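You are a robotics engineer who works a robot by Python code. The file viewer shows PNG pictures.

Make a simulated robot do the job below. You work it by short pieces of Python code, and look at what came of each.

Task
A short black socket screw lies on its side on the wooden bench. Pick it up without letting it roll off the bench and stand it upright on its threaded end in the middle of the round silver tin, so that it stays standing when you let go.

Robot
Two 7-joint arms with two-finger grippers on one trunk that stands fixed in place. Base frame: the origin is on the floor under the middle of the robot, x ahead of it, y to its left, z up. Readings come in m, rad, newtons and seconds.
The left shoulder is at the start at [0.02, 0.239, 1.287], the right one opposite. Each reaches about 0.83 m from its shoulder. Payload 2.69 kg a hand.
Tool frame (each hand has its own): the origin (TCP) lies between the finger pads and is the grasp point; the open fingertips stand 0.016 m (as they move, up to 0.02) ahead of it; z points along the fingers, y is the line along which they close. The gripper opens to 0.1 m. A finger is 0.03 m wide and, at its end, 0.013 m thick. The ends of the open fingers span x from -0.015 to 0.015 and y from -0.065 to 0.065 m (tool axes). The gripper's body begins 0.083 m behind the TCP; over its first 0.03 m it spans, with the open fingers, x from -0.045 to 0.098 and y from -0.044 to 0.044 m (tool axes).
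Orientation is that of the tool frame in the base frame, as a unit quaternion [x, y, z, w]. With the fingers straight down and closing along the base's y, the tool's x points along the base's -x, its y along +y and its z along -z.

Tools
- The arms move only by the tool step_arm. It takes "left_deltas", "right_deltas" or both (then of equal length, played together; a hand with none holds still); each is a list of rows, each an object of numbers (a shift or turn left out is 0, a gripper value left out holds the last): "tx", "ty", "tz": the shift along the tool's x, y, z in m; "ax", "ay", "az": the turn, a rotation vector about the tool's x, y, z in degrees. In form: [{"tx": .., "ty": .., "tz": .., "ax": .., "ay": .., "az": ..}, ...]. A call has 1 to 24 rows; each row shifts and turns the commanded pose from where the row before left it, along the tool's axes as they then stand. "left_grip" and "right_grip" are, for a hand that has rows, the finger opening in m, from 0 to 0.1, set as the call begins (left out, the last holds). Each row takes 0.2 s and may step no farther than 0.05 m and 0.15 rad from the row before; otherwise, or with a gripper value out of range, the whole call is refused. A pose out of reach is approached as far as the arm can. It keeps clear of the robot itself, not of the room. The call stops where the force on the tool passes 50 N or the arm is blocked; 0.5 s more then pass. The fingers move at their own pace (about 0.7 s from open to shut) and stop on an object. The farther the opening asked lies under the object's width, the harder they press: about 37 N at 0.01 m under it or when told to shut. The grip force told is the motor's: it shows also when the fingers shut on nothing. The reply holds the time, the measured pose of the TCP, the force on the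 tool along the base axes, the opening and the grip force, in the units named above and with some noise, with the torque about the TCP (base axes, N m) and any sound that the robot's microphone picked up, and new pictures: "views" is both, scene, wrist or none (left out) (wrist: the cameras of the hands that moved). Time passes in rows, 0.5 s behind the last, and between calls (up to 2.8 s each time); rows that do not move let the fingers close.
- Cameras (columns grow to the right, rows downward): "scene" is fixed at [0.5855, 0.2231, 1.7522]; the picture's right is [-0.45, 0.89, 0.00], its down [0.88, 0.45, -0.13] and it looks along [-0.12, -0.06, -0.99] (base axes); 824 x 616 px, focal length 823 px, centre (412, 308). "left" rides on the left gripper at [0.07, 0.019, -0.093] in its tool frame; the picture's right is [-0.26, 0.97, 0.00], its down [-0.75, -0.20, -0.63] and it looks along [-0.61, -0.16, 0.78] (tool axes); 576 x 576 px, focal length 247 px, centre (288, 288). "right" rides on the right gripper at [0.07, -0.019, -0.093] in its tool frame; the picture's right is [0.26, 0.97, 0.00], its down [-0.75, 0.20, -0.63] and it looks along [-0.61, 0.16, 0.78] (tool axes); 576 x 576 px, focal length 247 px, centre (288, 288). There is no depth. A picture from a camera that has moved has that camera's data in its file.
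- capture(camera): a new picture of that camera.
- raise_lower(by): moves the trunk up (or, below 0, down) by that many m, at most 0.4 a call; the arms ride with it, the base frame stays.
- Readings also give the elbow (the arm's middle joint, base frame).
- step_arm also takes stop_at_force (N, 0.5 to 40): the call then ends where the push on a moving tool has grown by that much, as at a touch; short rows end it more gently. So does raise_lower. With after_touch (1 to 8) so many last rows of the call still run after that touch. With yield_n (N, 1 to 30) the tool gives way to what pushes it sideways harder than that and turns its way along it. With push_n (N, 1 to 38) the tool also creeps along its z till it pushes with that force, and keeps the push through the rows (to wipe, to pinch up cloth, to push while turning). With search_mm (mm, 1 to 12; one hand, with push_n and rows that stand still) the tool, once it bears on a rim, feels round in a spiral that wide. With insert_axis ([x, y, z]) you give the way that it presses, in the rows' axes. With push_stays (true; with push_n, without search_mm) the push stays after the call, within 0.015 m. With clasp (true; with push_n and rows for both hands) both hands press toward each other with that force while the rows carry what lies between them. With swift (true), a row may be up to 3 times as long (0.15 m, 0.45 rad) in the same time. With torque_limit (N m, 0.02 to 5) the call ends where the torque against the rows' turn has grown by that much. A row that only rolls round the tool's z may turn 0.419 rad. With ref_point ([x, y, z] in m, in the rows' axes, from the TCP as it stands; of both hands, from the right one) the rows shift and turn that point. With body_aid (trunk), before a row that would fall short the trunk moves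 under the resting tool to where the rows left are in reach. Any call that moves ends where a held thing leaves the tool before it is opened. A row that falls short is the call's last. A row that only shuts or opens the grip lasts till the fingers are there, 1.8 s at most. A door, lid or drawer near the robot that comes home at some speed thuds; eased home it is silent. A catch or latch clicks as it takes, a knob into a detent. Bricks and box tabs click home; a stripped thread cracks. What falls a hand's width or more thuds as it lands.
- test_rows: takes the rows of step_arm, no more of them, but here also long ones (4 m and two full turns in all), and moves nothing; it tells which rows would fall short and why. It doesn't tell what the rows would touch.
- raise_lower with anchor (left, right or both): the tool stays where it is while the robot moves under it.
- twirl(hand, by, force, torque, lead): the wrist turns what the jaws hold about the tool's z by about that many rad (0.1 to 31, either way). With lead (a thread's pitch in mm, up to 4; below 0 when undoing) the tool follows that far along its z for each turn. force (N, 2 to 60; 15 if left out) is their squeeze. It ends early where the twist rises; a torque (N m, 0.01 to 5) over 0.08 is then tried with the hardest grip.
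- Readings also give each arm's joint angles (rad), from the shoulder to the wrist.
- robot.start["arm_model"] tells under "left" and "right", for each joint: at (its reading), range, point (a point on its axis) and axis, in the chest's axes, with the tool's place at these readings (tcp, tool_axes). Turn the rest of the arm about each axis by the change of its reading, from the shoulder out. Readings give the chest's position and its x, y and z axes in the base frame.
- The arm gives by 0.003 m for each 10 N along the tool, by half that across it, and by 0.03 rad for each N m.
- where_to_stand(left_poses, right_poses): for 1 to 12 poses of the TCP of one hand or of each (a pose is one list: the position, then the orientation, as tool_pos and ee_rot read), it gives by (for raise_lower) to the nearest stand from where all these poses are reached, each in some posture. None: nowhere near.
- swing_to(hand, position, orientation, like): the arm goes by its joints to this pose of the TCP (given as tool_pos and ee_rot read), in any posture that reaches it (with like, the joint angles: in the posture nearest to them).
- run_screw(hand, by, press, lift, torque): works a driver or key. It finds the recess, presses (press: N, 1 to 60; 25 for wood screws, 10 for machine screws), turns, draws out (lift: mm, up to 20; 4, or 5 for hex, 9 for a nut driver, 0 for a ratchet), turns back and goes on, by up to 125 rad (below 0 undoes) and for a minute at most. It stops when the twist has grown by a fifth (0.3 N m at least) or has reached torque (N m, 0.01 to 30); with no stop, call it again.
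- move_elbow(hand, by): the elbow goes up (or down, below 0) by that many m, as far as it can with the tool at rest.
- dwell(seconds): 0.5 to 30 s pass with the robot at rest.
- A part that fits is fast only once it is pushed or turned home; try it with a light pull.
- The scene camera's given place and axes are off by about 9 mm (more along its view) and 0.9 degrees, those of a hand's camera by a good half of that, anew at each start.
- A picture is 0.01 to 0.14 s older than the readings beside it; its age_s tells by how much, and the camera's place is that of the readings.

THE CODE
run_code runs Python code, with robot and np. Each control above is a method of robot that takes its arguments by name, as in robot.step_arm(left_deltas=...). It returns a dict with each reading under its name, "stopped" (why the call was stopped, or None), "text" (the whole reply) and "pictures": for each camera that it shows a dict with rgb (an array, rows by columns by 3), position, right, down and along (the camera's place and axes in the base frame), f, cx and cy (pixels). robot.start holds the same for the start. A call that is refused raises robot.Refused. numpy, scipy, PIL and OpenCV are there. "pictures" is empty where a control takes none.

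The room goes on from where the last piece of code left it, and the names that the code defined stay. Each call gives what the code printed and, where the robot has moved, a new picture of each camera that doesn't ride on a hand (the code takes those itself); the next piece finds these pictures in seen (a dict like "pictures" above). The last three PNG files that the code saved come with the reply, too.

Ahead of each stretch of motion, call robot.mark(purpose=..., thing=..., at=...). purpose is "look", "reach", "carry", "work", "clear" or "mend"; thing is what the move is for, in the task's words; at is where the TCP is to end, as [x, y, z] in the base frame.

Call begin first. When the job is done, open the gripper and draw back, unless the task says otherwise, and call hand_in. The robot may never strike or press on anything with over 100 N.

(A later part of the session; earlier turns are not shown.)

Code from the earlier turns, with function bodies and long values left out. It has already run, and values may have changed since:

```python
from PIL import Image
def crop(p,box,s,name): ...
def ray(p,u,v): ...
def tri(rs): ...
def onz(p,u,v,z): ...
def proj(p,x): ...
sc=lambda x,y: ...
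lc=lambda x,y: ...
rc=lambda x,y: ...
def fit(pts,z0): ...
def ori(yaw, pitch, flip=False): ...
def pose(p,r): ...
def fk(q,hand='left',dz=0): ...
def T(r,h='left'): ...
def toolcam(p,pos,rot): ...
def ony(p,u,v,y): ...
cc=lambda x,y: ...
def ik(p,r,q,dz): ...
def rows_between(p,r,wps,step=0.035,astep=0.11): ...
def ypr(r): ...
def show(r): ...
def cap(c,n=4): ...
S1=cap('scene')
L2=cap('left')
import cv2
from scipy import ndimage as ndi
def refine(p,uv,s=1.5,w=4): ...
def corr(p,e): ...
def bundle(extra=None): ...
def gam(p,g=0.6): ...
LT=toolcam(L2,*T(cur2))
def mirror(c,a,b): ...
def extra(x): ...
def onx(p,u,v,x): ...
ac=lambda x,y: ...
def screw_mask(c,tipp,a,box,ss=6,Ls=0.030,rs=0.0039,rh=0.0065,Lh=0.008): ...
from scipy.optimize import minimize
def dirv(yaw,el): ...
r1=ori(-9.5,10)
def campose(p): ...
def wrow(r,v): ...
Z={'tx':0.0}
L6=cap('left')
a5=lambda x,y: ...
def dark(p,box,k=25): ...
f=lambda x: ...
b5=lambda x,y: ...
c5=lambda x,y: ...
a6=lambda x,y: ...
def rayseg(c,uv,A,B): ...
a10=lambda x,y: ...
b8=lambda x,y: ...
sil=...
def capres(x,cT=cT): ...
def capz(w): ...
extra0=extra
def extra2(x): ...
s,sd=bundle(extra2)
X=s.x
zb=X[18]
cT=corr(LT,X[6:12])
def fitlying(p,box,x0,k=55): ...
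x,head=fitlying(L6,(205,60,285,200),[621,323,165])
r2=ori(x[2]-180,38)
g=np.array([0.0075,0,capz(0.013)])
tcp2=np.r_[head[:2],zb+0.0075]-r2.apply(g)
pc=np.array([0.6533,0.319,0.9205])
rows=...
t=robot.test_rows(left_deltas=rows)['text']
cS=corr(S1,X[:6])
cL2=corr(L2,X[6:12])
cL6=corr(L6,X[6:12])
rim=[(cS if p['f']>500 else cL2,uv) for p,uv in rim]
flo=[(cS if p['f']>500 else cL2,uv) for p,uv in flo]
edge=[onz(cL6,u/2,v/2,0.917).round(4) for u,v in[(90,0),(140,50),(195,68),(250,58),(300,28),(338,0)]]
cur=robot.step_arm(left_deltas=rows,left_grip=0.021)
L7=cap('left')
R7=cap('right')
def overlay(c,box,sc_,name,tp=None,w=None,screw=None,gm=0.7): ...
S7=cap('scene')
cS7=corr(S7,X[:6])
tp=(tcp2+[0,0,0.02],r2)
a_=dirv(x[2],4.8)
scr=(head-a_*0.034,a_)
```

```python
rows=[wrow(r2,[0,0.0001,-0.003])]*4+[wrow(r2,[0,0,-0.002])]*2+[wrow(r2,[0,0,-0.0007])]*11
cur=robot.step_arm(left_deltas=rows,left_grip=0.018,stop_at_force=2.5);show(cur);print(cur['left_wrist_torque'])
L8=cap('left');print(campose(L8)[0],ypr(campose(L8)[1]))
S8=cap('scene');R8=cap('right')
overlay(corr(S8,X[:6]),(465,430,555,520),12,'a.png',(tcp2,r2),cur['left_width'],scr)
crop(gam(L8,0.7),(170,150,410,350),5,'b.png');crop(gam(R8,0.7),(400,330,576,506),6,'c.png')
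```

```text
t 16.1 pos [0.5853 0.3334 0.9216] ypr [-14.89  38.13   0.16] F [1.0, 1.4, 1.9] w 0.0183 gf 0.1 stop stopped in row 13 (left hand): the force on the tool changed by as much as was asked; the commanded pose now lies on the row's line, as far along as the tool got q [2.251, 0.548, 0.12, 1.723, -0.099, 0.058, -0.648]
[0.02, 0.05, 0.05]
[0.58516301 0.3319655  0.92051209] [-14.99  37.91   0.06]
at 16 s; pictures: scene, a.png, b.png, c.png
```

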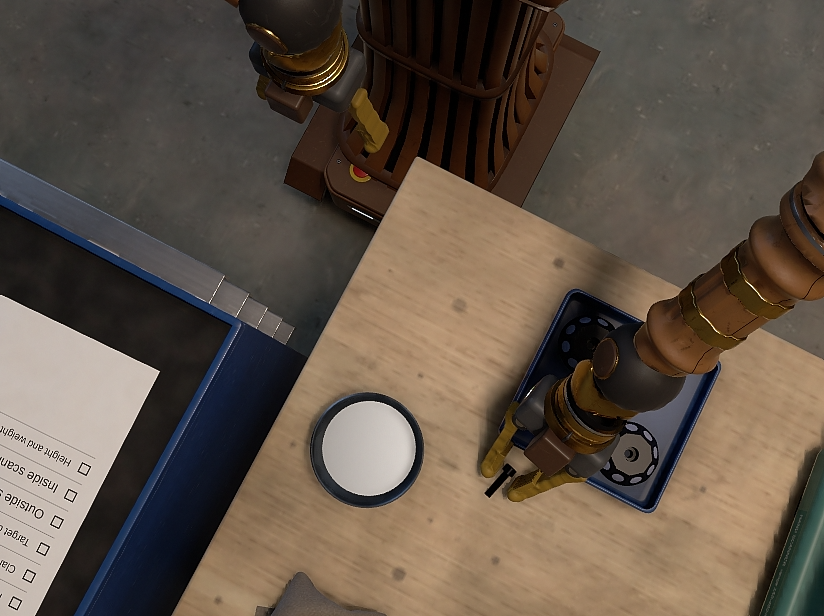

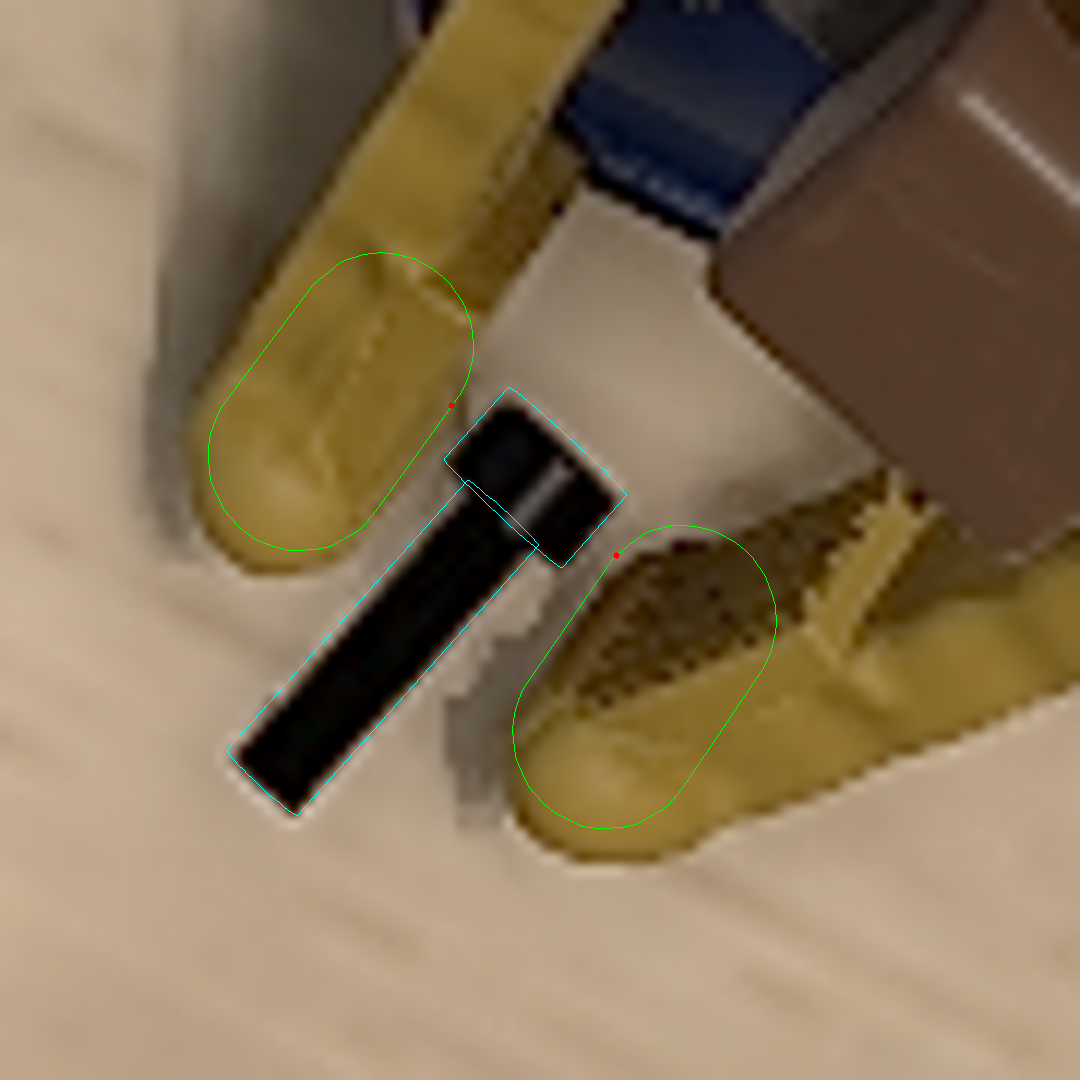

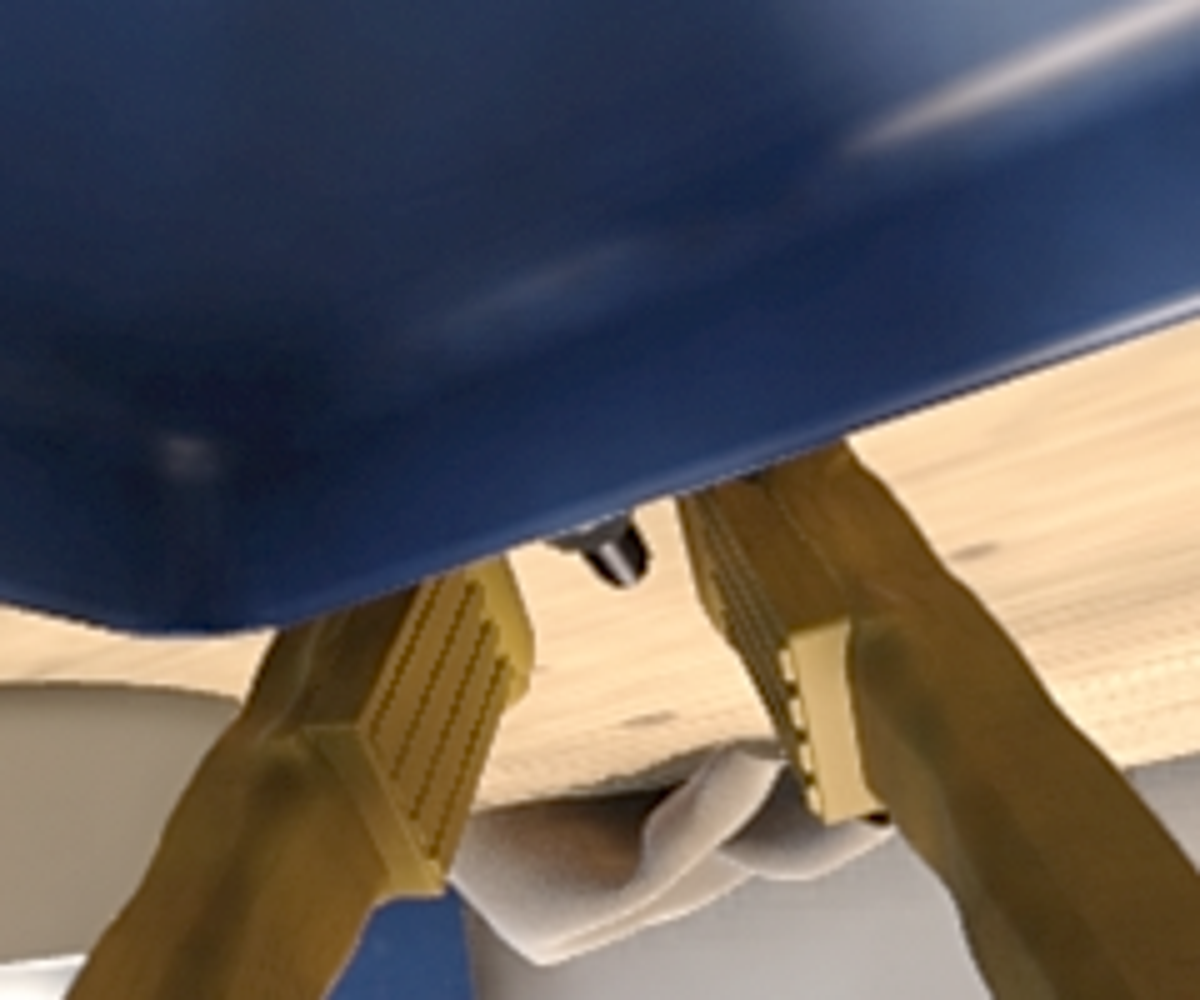

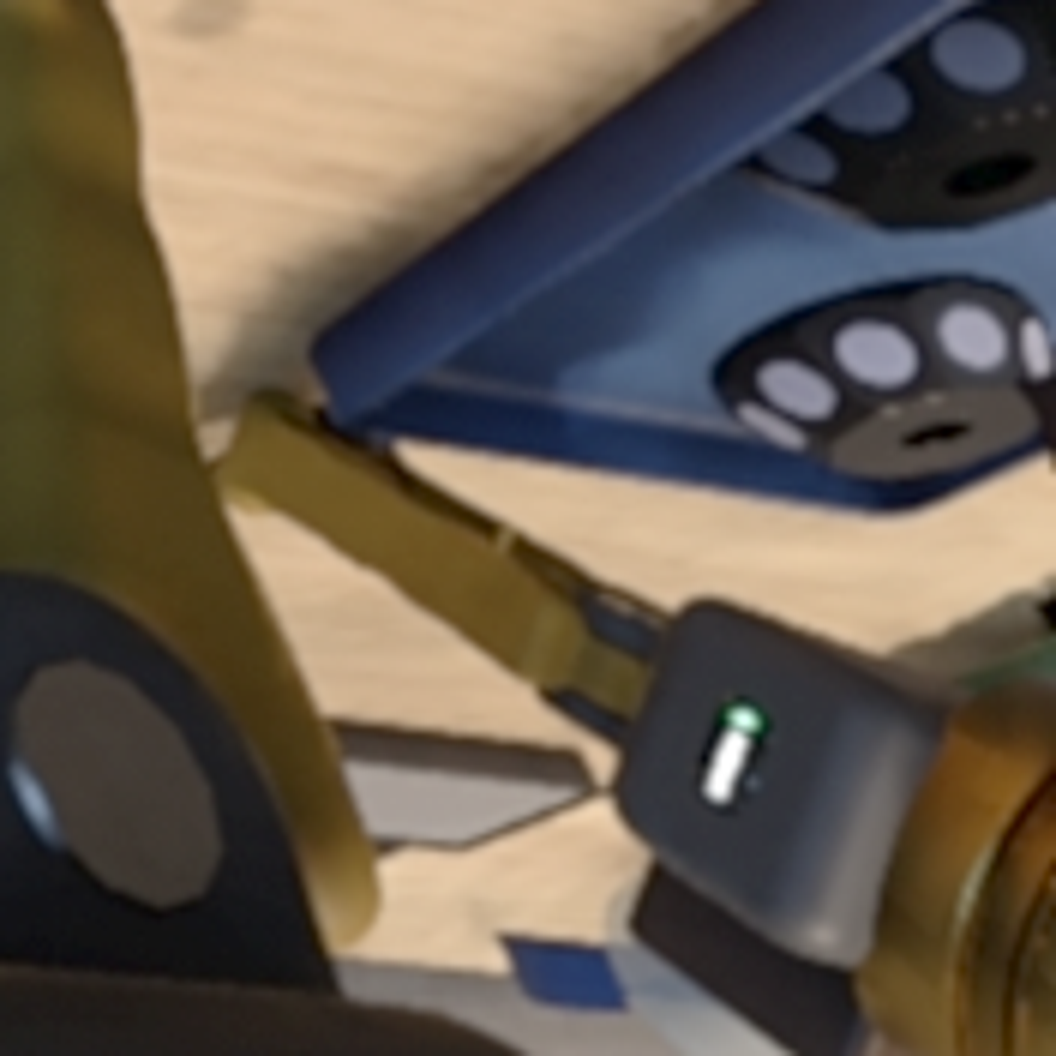

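```python
def shift(A,B,box):
    a=A['rgb'][box[1]:box[3],box[0]:box[2]].astype(np.float32).mean(2);b=B['rgb'][box[1]:box[3],box[0]:box[2]].astype(np.float32).mean(2)
    W=np.eye(2,3,dtype=np.float32)
    try: cc_,W=cv2.findTransformECC(a,b,W,cv2.MOTION_TRANSLATION,(3,100,1e-6),None,3)
    except Exception as e: return None
    return W[:,2].round(2),round(cc_,3)
for nm,box in dict(c1=(555,280,595,310),c2=(630,490,670,522),tin=(305,385,430,512)).items(): print(nm,shift(S7,S8,box))
cur=robot.dwell(seconds=0.6);print(cur['text'][:420])
```

```text
c1 (array([-0.01, -0.06], dtype=float32), 0.996)
c2 (array([-0.  ,  0.01], dtype=float32), 1.0)
tin (array([-0.01,  0.  ], dtype=float32), 1.0)
clock: 16.7
left_tool_pos: [0.5853, 0.3334, 0.9215]
left_ee_rot: [0.122, 0.937, -0.041, 0.324]
left_force: [0.5, 0.1, 1.4]
left_mean force: [1.03, 0.69, 1.29]
left_wrist_torque: [0.0, 0.01, 0.01]
left_width: 0.0183
left_finger_force: 0.0
left_joint angles: [2.251, 0.548, 0.12, 1.723, -0.099, 0.059, -0.648]
left_elbow: [0.2538, 0.4046, 1.3182]
right_tool_pos: [0.3635, 0.0135, 0.9942]
right_ee_rot: [-0.001, 1.0, 0.0, -
at 17 s; pictures: scene
```

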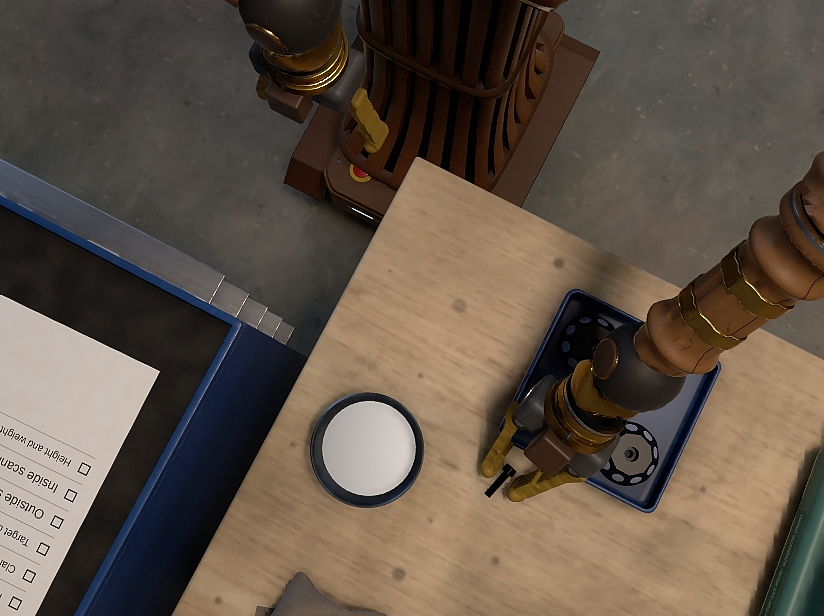

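```python
cur=robot.step_arm(left_deltas=[wrow(r2,[0,0,-0.0005])]+[Z]*3,left_grip=0.012);show(cur);print(cur['left_wrist_torque'],cur.get('left_mean force'))
L9=cap('left');print(campose(L9)[0],ypr(campose(L9)[1]))
S9=cap('scene')
overlay(corr(S9,X[:6]),(465,430,555,520),12,'a.png',(tcp2,r2),cur['left_width'],scr)
crop(gam(L9,0.7),(170,150,410,350),5,'b.png')
```

```text
t 17.9 pos [0.5855 0.3334 0.9211] ypr [-15.03  38.46   0.5 ] F [-0.7, 0.4, 0.2] w 0.0119 gf 0.1 stop None q [2.25, 0.55, 0.12, 1.726, -0.101, 0.07, -0.649]
[0.0, 0.0, 0.01] [-0.25, 0.14, 0.58]
[0.58507891 0.33238449 0.91942823] [-15.27  38.32   0.44]
at 18 s; pictures: scene, a.png, b.png
```

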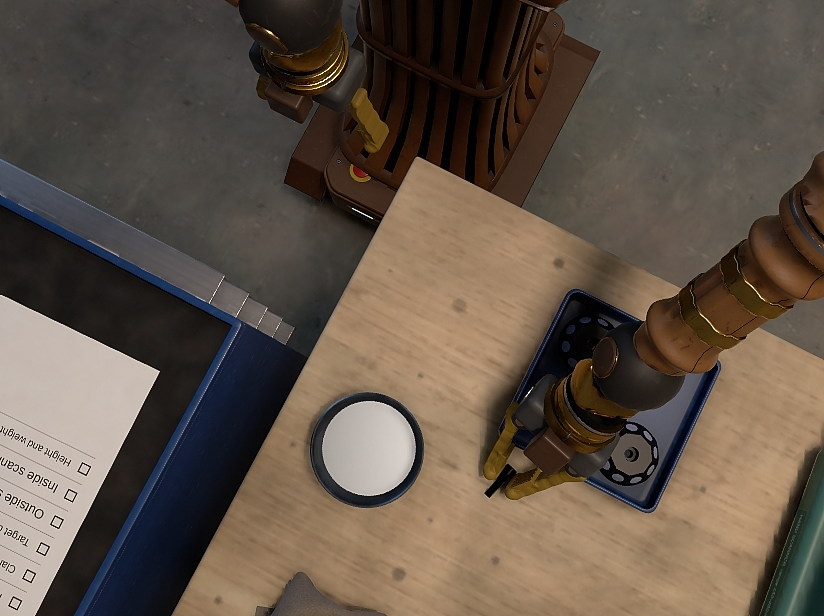

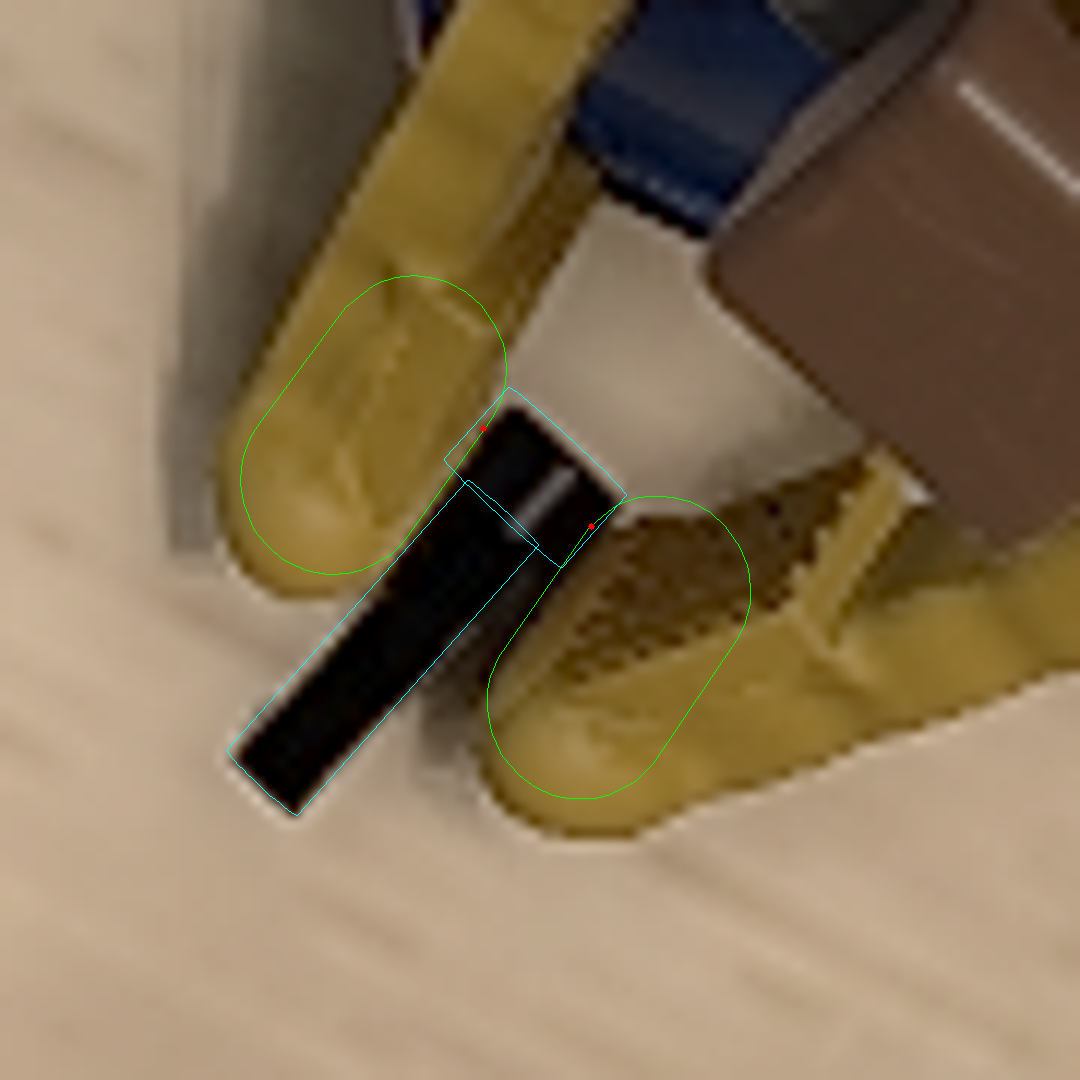

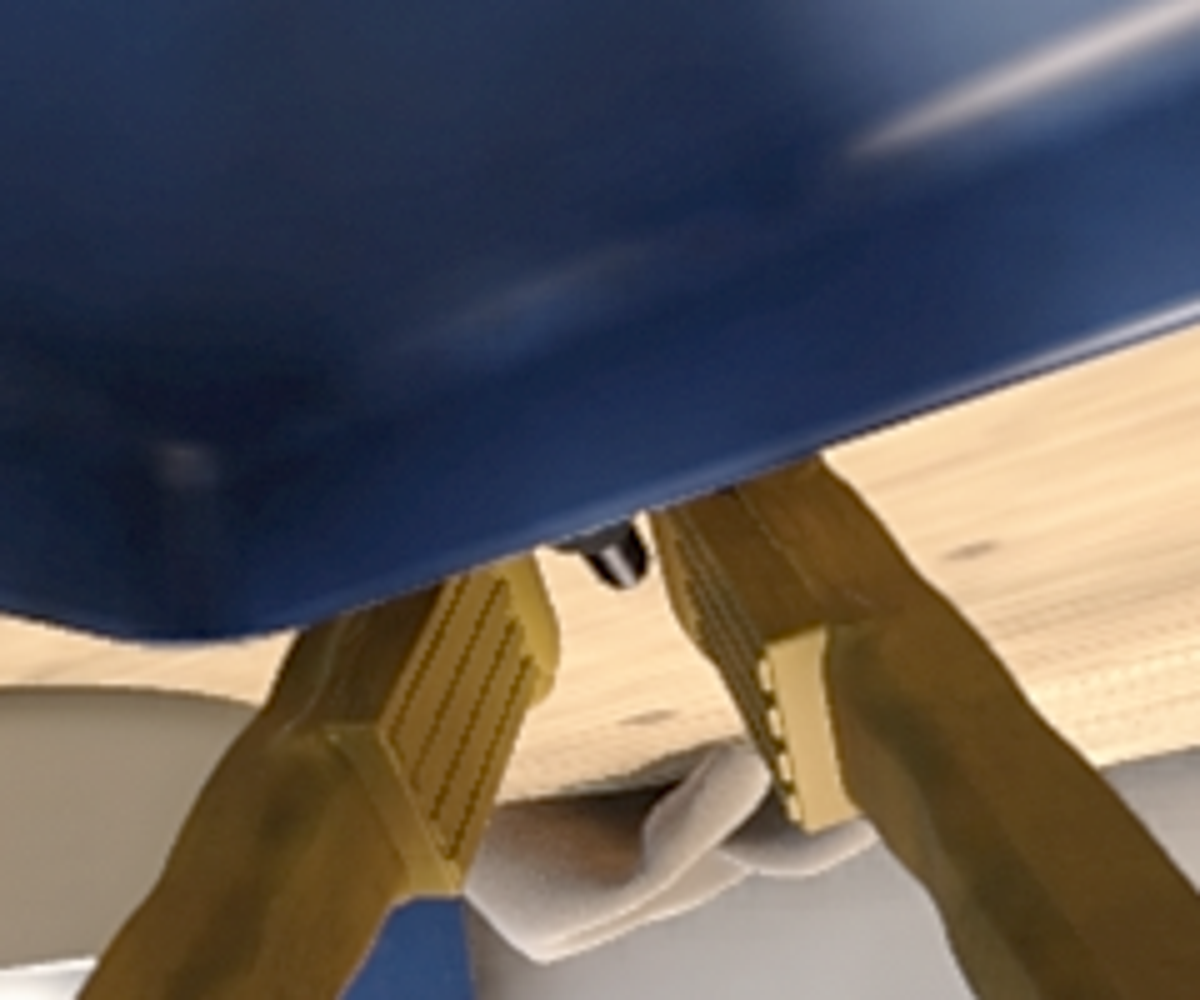

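```python
overlay(corr(L9,X[6:12]),(255,230,325,290),16,'a.png',campose(L9),0.0119,scr)
a,b=campose(L9);print('model head in tool',b.inv().apply(head-a),'sphere z',(a+b.apply([0.0075,0,capz(0.012)]))[2],head[2])
R9=cap('right');overlay(corr(R9,X[12:18]),(425,375,495,435),16,'b.png',campose(L9),0.0119,scr)
```

```text
model head in tool [8.32001409e-03 6.58355864e-05 1.12912207e-02] sphere z 0.9063662152742405 0.9054114016739285
at 18 s; pictures: a.png, b.png
```

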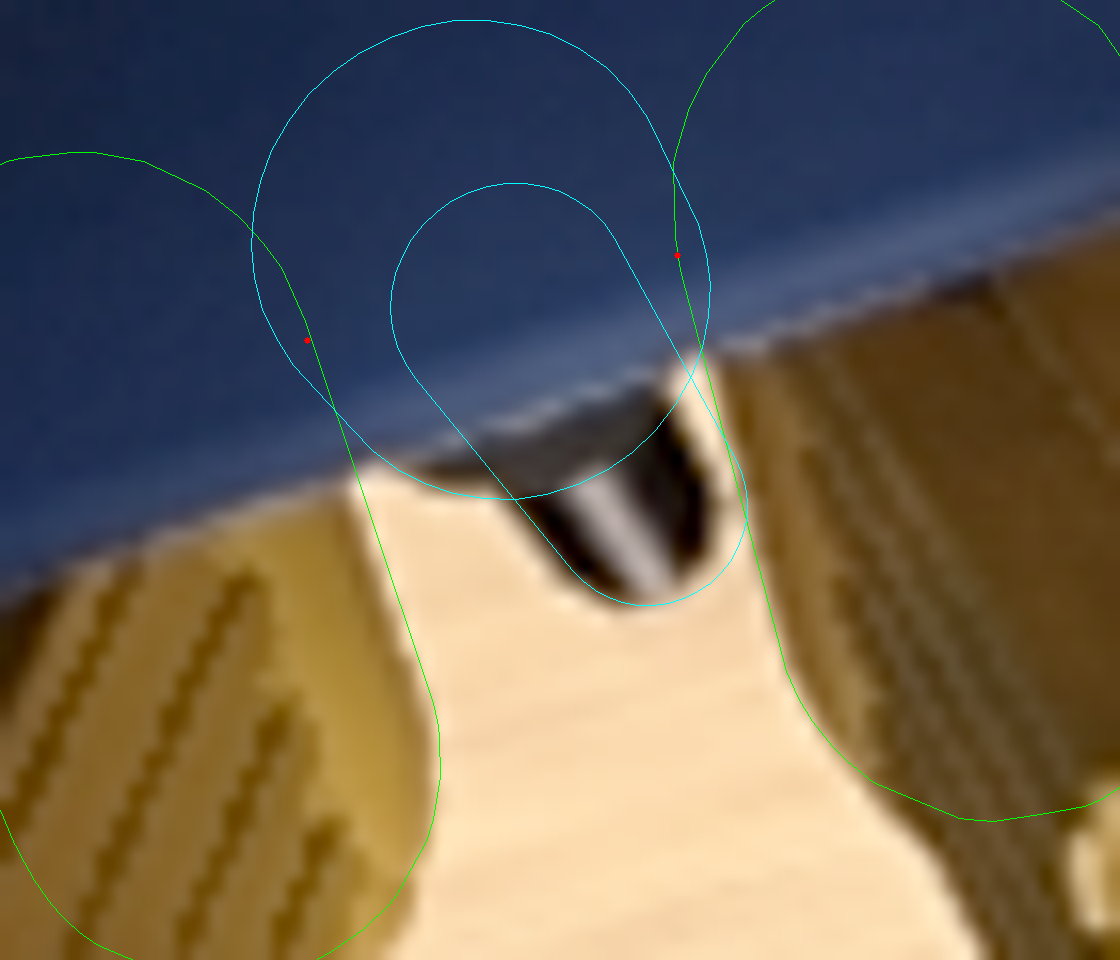

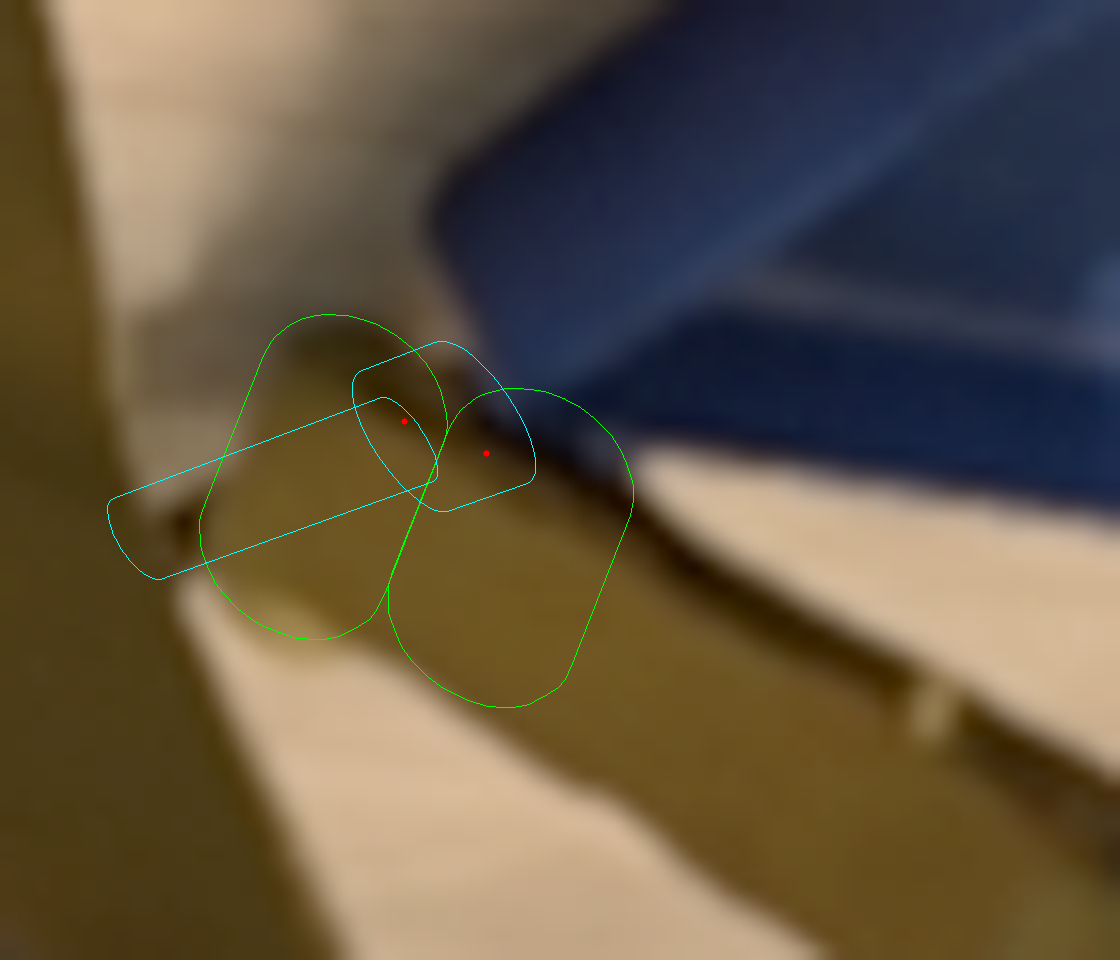

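```python
cur=robot.step_arm(left_deltas=[wrow(r2,[0,0,-0.0006])]+[Z]*4,left_grip=0.0088);show(cur);print(cur['left_wrist_torque'],cur.get('left_mean force'))
L10=cap('left');print(campose(L10)[0],ypr(campose(L10)[1]))
S10=cap('scene')
overlay(corr(S10,X[:6]),(465,430,555,520),12,'a.png',(tcp2,r2),cur['left_width'],scr)
overlay(corr(L10,X[6:12]),(255,230,325,290),16,'b.png',campose(L10),cur['left_width'],scr)
```

```text
t 19.1 pos [0.5847 0.3319 0.9208] ypr [-15.03  38.46   0.5 ] F [0.5, -0.3, -0.2] w 0.0119 gf 9.8 stop None q [2.25, 0.55, 0.12, 1.726, -0.101, 0.07, -0.649]
[-0.01, -0.03, 0.03] [0.26, 0.05, 0.43]
[0.58485377 0.33213916 0.91931254] [-15.21  38.3    0.33]
at 19 s; pictures: scene, a.png, b.png
```

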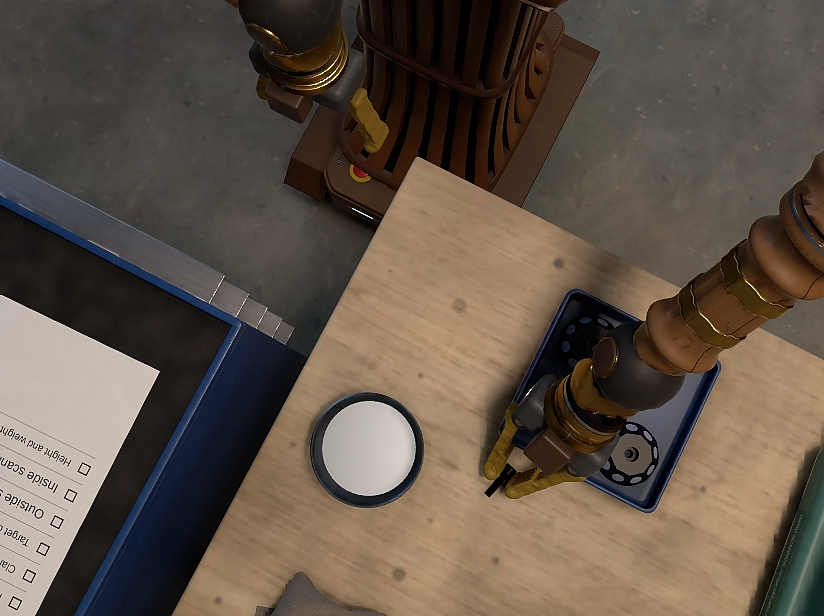

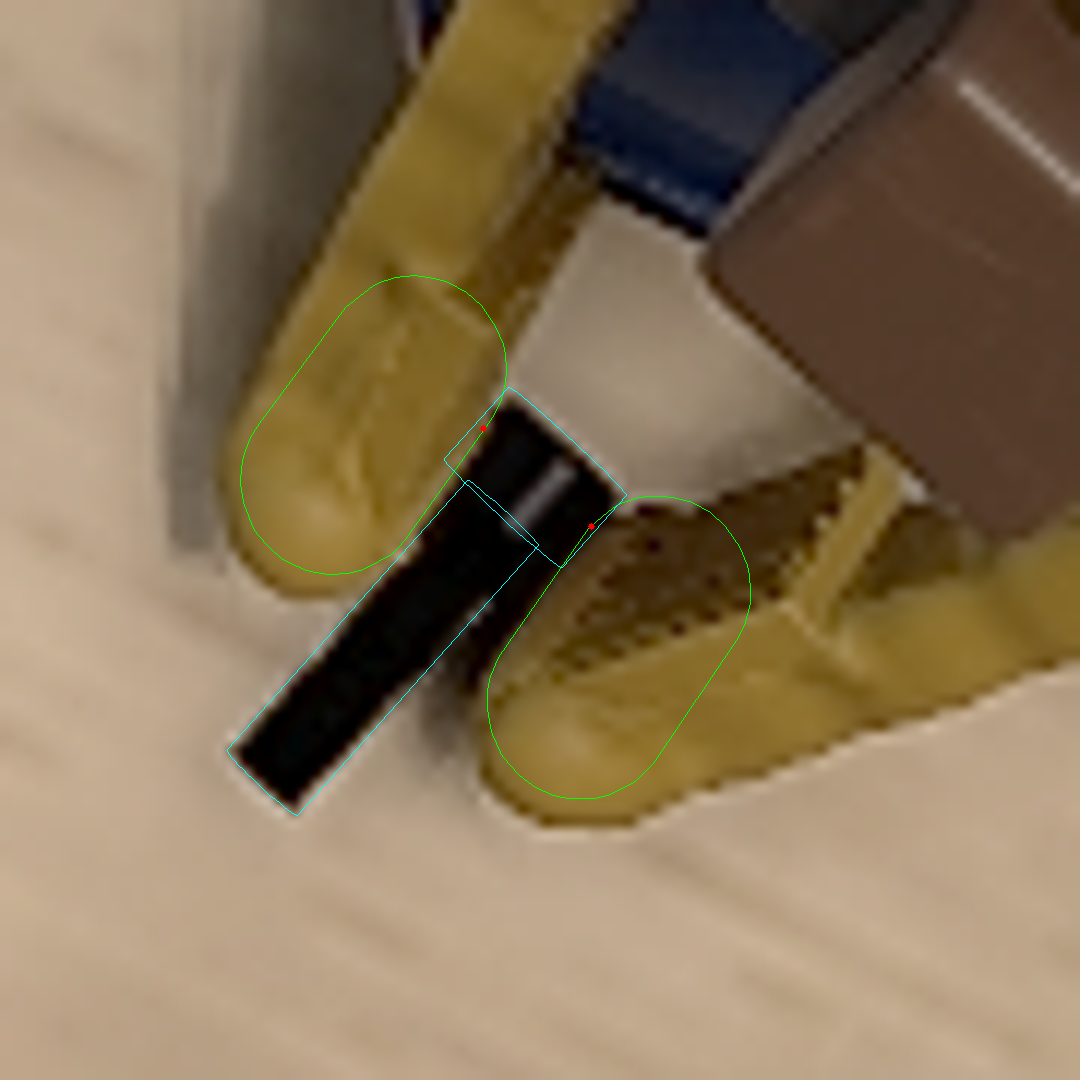

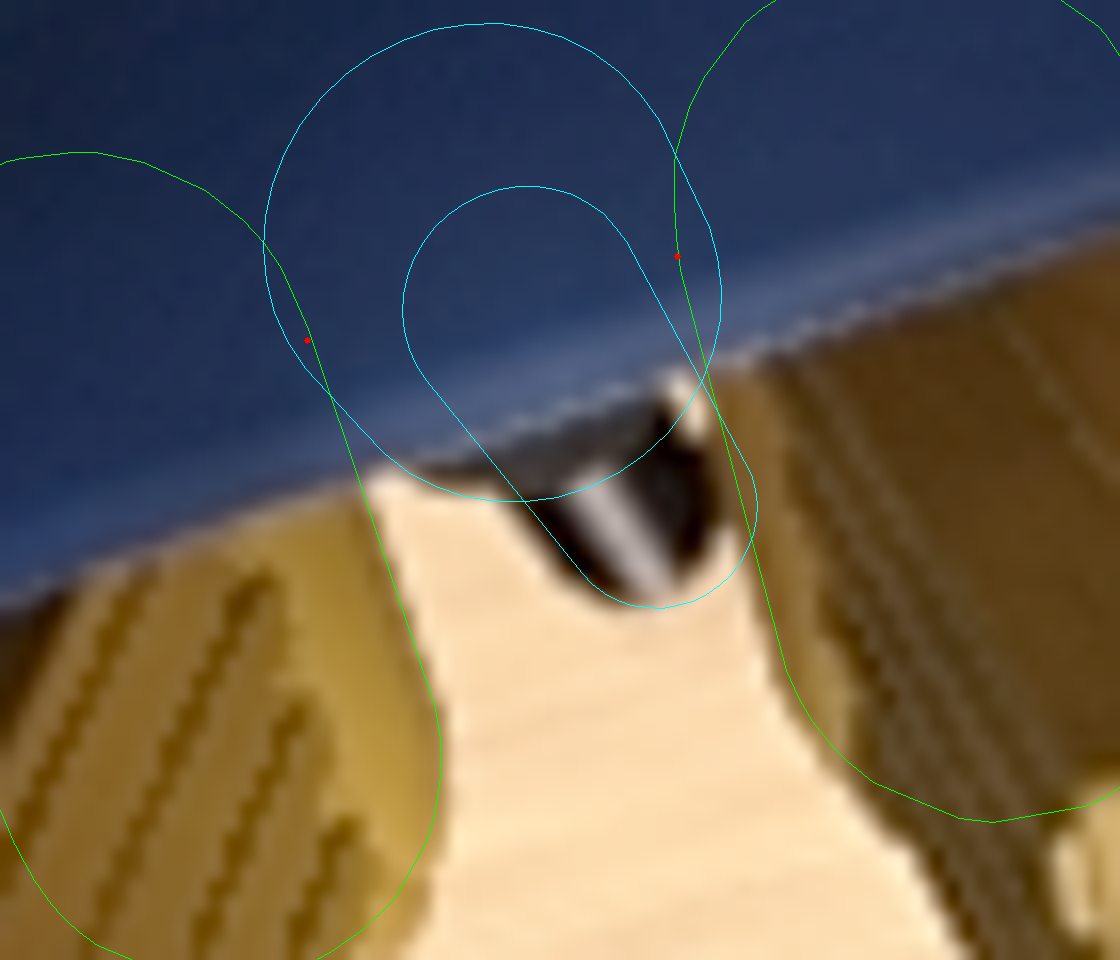

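```python
tin=np.array([0.6313,0.1978]);zf=0.9016
robot.mark(purpose='carry',thing='black socket screw',at=[0.618,0.198,0.937])
cur=robot.step_arm(left_deltas=[wrow(r2,[0.0004,0,0.002]),wrow(r2,[0.001,0,0.004]),wrow(r2,[0.002,0,0.006]),wrow(r2,[0.002,0,0.006]),wrow(r2,[0.002,0,0.004])]);show(cur)
L11=cap('left');print(campose(L11)[0],ypr(campose(L11)[1]))
a,b=campose(L10);scrT=(b.inv().apply(scr[0]-a)+[0,-0.0006,0],b.inv().apply(scr[1]));print(scrT)
def inb(tp,s): return tp[0]+tp[1].apply(s[0]),tp[1].apply(s[1])
overlay(corr(L11,X[6:12]),(255,220,325,290),14,'a.png',campose(L11),cur['left_width'],inb(campose(L11),scrT))
R11=cap('right');overlay(corr(R11,X[12:18]),(420,385,490,445),16,'b.png',None,0.0119,inb(campose(L11),scrT))
```

```text
t 20.6 pos [0.5913 0.3336 0.9412] ypr [-14.95  38.23   0.32] F [-0.4, 0.5, 0.1] w 0.0119 gf 0.2 stop None q [2.293, 0.527, 0.106, 1.712, -0.091, 0.021, -0.635]
[0.59278171 0.33266142 0.93968492] [-15.22  38.23   0.29]
(array([-1.67010090e-02, -7.05968464e-05,  3.45313753e-02]), array([ 0.73014688, -0.00434392, -0.68327642]))
at 21 s; pictures: scene, a.png, b.png
```

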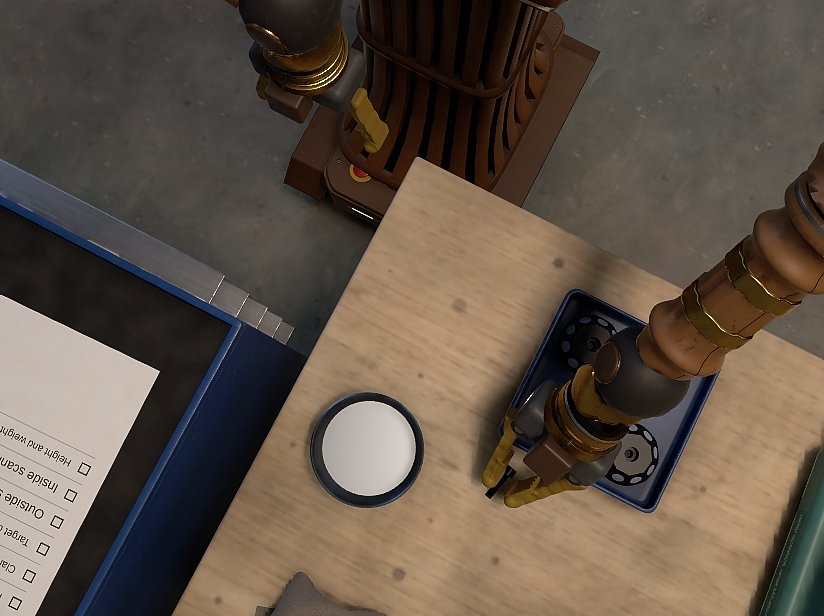

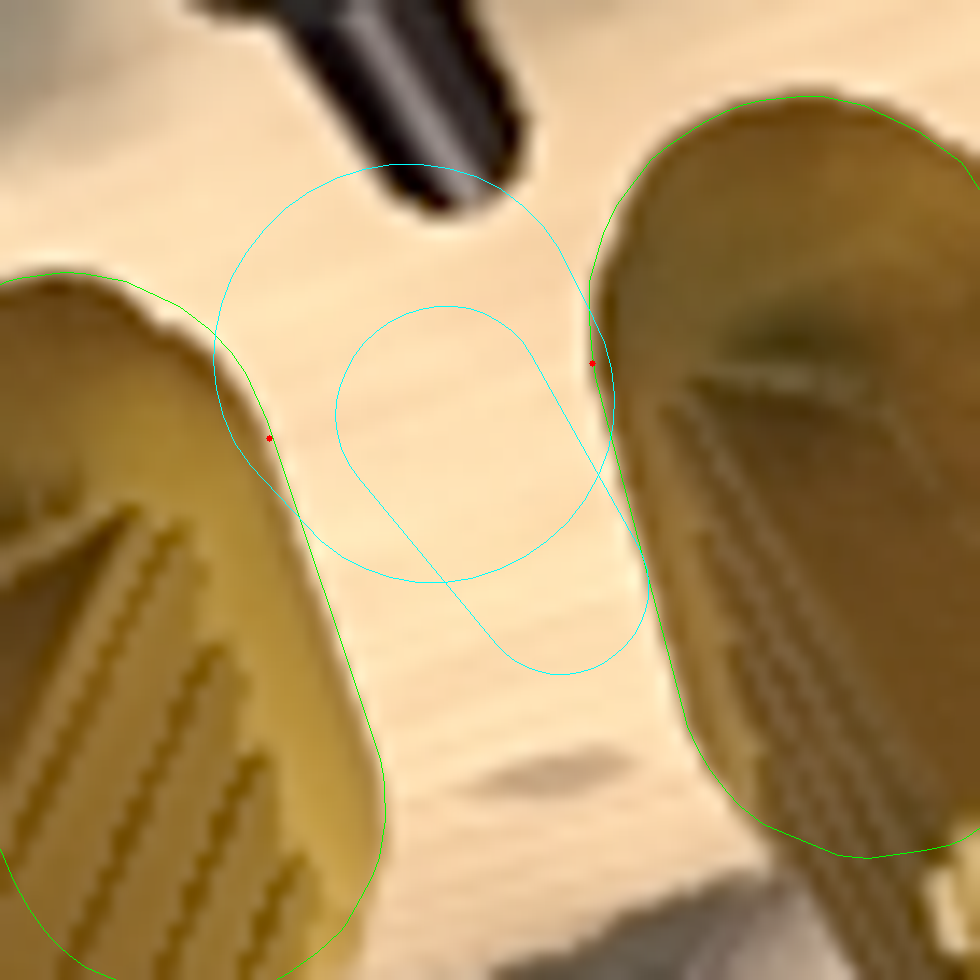

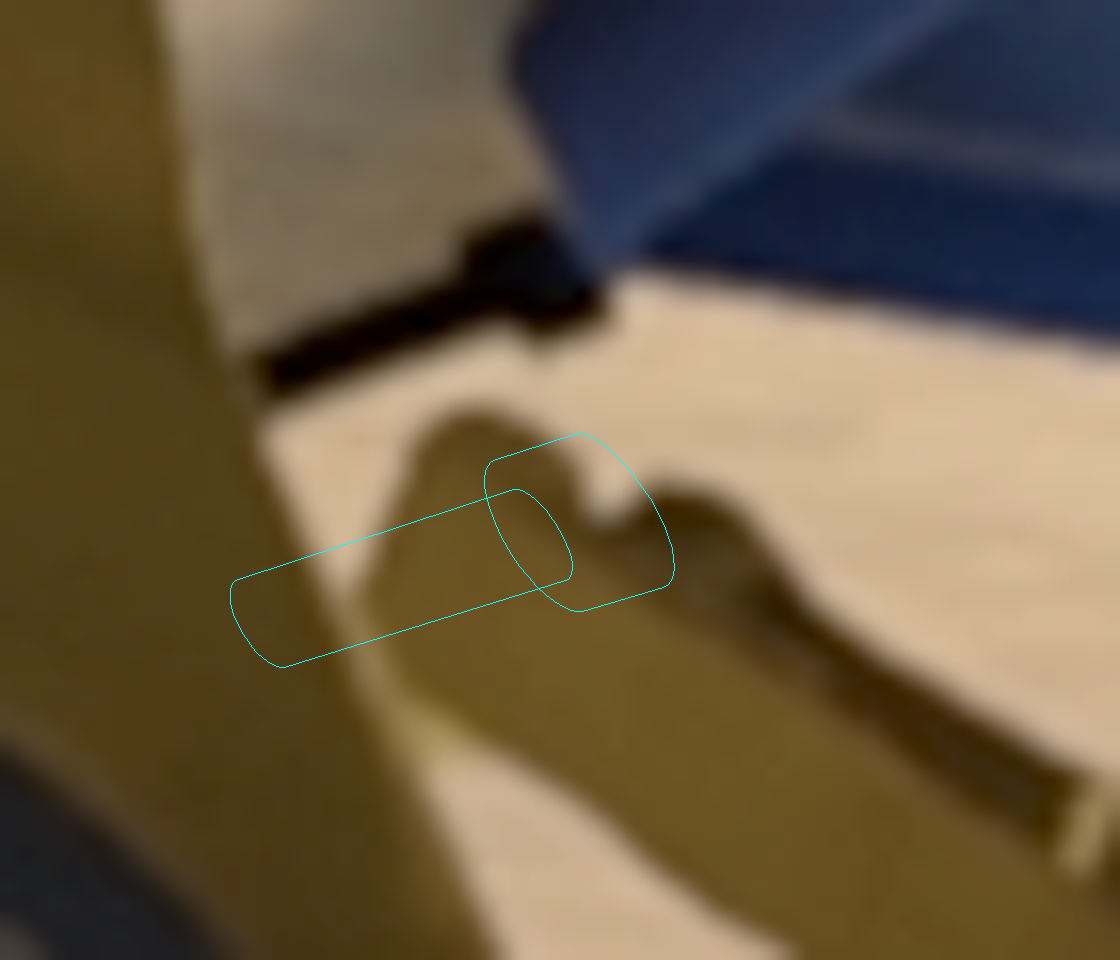

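```python
print(cur['text'])
for nm,B in dict(L8=L8,L10=L10,L11=L11,L6=L6).items(): print(nm,shift(L9,B,(238,285,268,320)),shift(L9,B,(318,270,340,310)))
L12=cap('left');print(shift(L11,L12,(238,285,268,320)))
S12=cap('scene')
overlay(corr(S12,X[:6]),(465,430,555,520),12,'a.png',campose(L12),cur['left_width'],scr)
overlay(corr(L12,X[6:12]),(220,180,360,300),8,'b.png',campose(L12),0.0119,scr)
```

```text
clock: 20.6
left_tool_pos: [0.5913, 0.3336, 0.9412]
left_ee_rot: [0.122, 0.937, -0.04, 0.325]
left_force: [-0.4, 0.5, 0.1]
left_wrist_torque: [-0.01, -0.01, -0.02]
left_width: 0.0119
left_finger_force: 0.2
left_joint angles: [2.293, 0.527, 0.106, 1.712, -0.091, 0.021, -0.635]
left_elbow: [0.2517, 0.397, 1.3293]
right_tool_pos: [0.3634, 0.0135, 0.9943]
right_ee_rot: [-0.001, 1.0, 0.0, -0.002]
right_force: [0.2, 0.1, 0.7]
right_wrist_torque: [-0.03, 0.01, -0.03]
right_width: 0.1
right_finger_force: 0.1
right_joint angles: [2.079, 0.162, 1.183, 1.887, 1.976, 1.168, -1.6]
right_elbow: [0.3035, -0.2626, 1.3121]
left joints allow a turn about the tool's z of: [5.061, -6.283]
trunk travel left (down, up): [-0.393, 0.297]
chest position: [0.0195, -0.0013, 1.1645]
chest axes: [[0.9999, 0.0, -0.0173], [0.0, 1.0, 0.0], [0.0173, 0.0, 0.9999]]
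L8 (array([-4.04, -0.71], dtype=float32), 0.958) (array([ 4.15, -2.3 ], dtype=float32), 0.876)
L10 (array([0.78, 0.11], dtype=float32), 0.961) (array([-0.75,  0.36], dtype=float32), 0.981)
L11 (array([ 0.23, -0.58], dtype=float32), 0.812) (array([-0.09,  0.43], dtype=float32), 0.886)
L6 None None
(array([ 0.01, -0.01], dtype=float32), 1.0)
at 21 s; pictures: a.png, b.png
```

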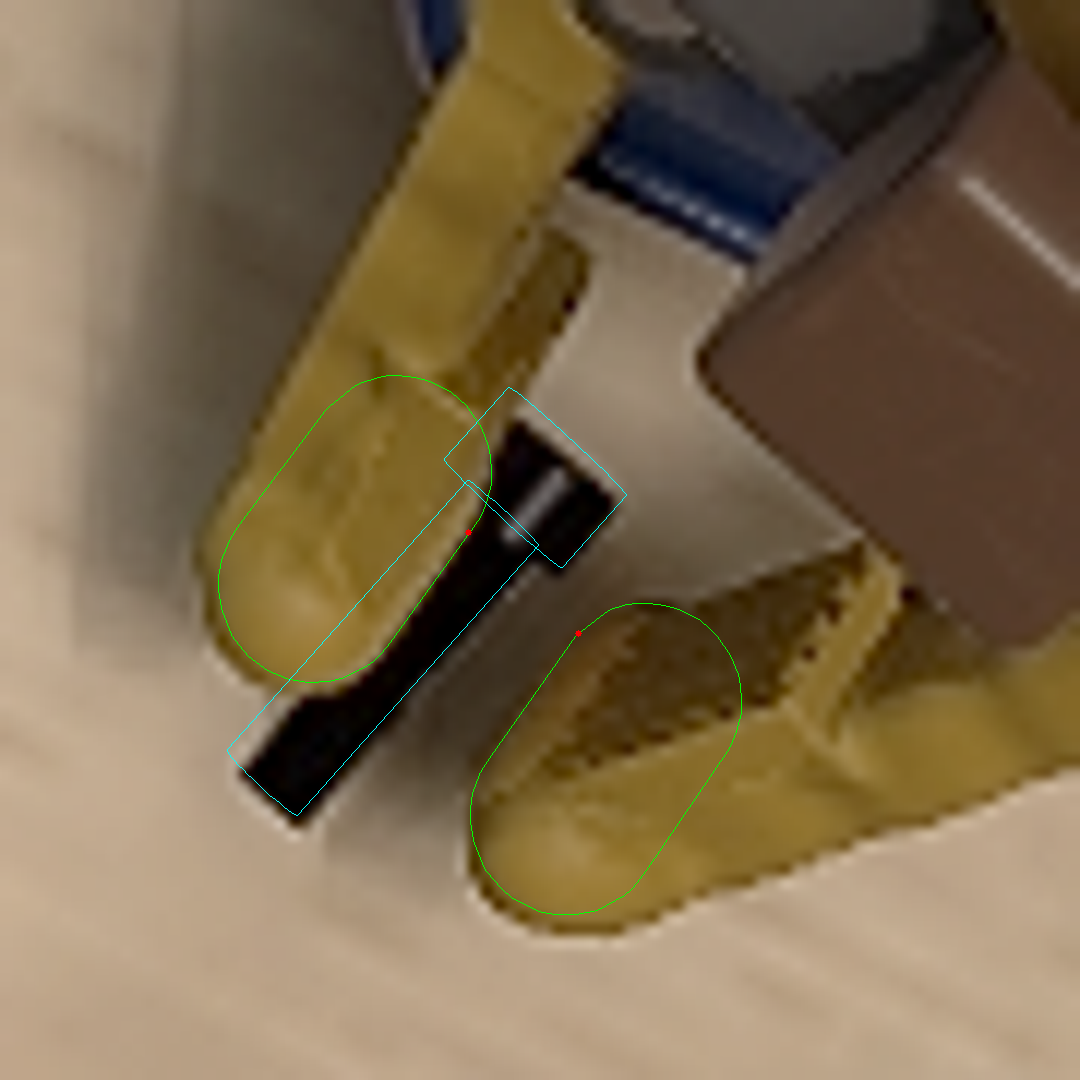

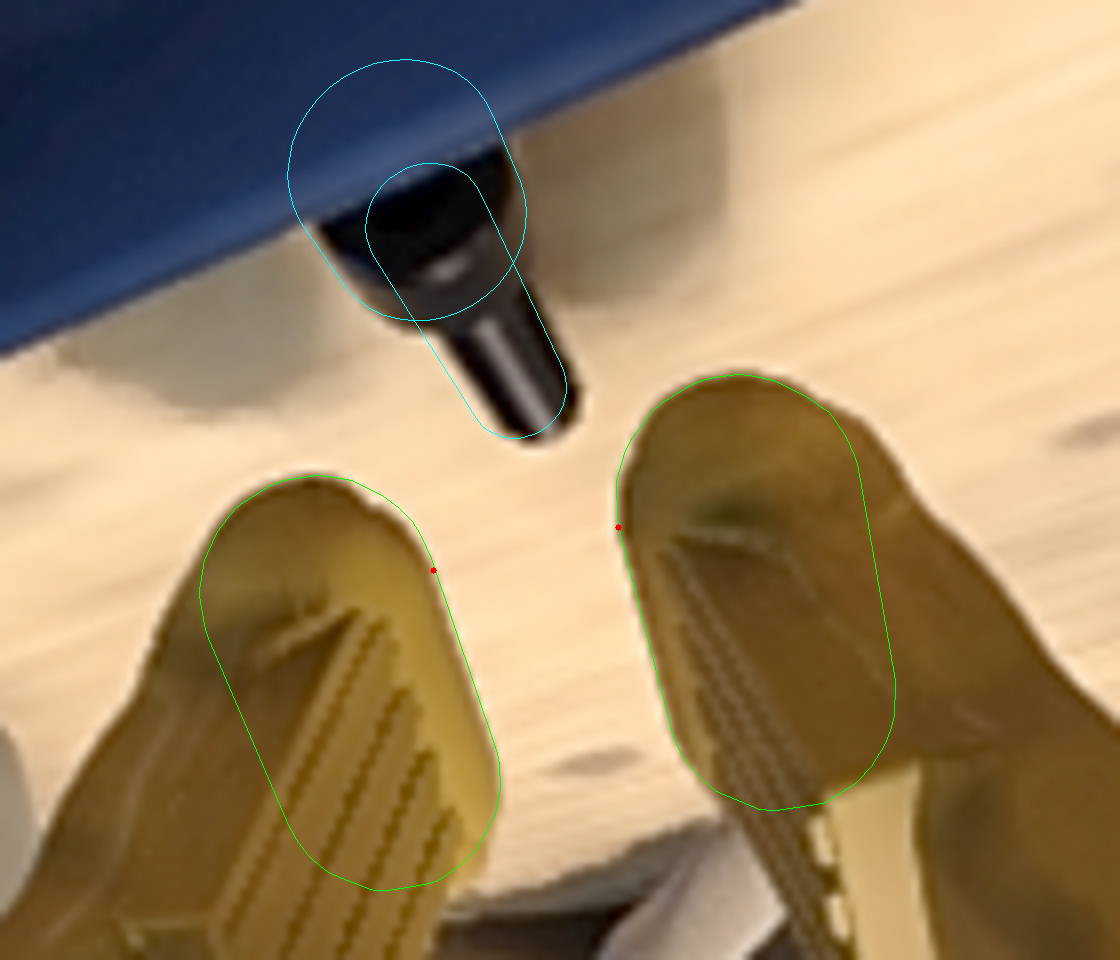

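```python
robot.mark(purpose='mend',thing='black socket screw',at=[0.5852,0.3328,0.9195])
cur=robot.dwell(seconds=0.5);show(cur)
rows=[wrow(r2,[-0.0023,0.0001,-0.002])]*3+[wrow(r2,[0,0,-0.003])]*3+[wrow(r2,[0,0,-0.002])]+[wrow(r2,[0,0,-0.0007])]*11
cur=robot.step_arm(left_deltas=rows,left_grip=0.0165,stop_at_force=2.5);show(cur);print(cur['left_wrist_torque'])
L13=cap('left');print(campose(L13)[0],ypr(campose(L13)[1]))
S13=cap('scene')
overlay(corr(S13,X[:6]),(465,430,555,520),12,'a.png',(tcp2,r2),cur['left_width'],scr)
overlay(corr(L13,X[6:12]),(255,230,325,290),16,'b.png',campose(L13),cur['left_width'],scr)
```

```text
t 21.1 pos [0.5914 0.3336 0.9413] ypr [-14.95  38.23   0.32] F [-0.1, -0.1, 0.2] w 0.0083 gf 0.0 stop None q [2.293, 0.527, 0.106, 1.712, -0.091, 0.021, -0.635]
t 24.7 pos [0.5852 0.3328 0.9214] ypr [-14.95  38.33   0.33] F [1.2, 0.8, 0.6] w 0.0167 gf 0.1 stop stopped in row 16 (left hand): the force on the tool changed by as much as was asked; the commanded pose now lies on the row's line, as far along as the tool got q [2.25, 0.55, 0.122, 1.723, -0.106, 0.065, -0.646]
[-0.01, -0.03, 0.0]
[0.58672949 0.33198806 0.9197201 ] [-15.21  38.19   0.23]
at 25 s; pictures: scene, a.png, b.png
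```

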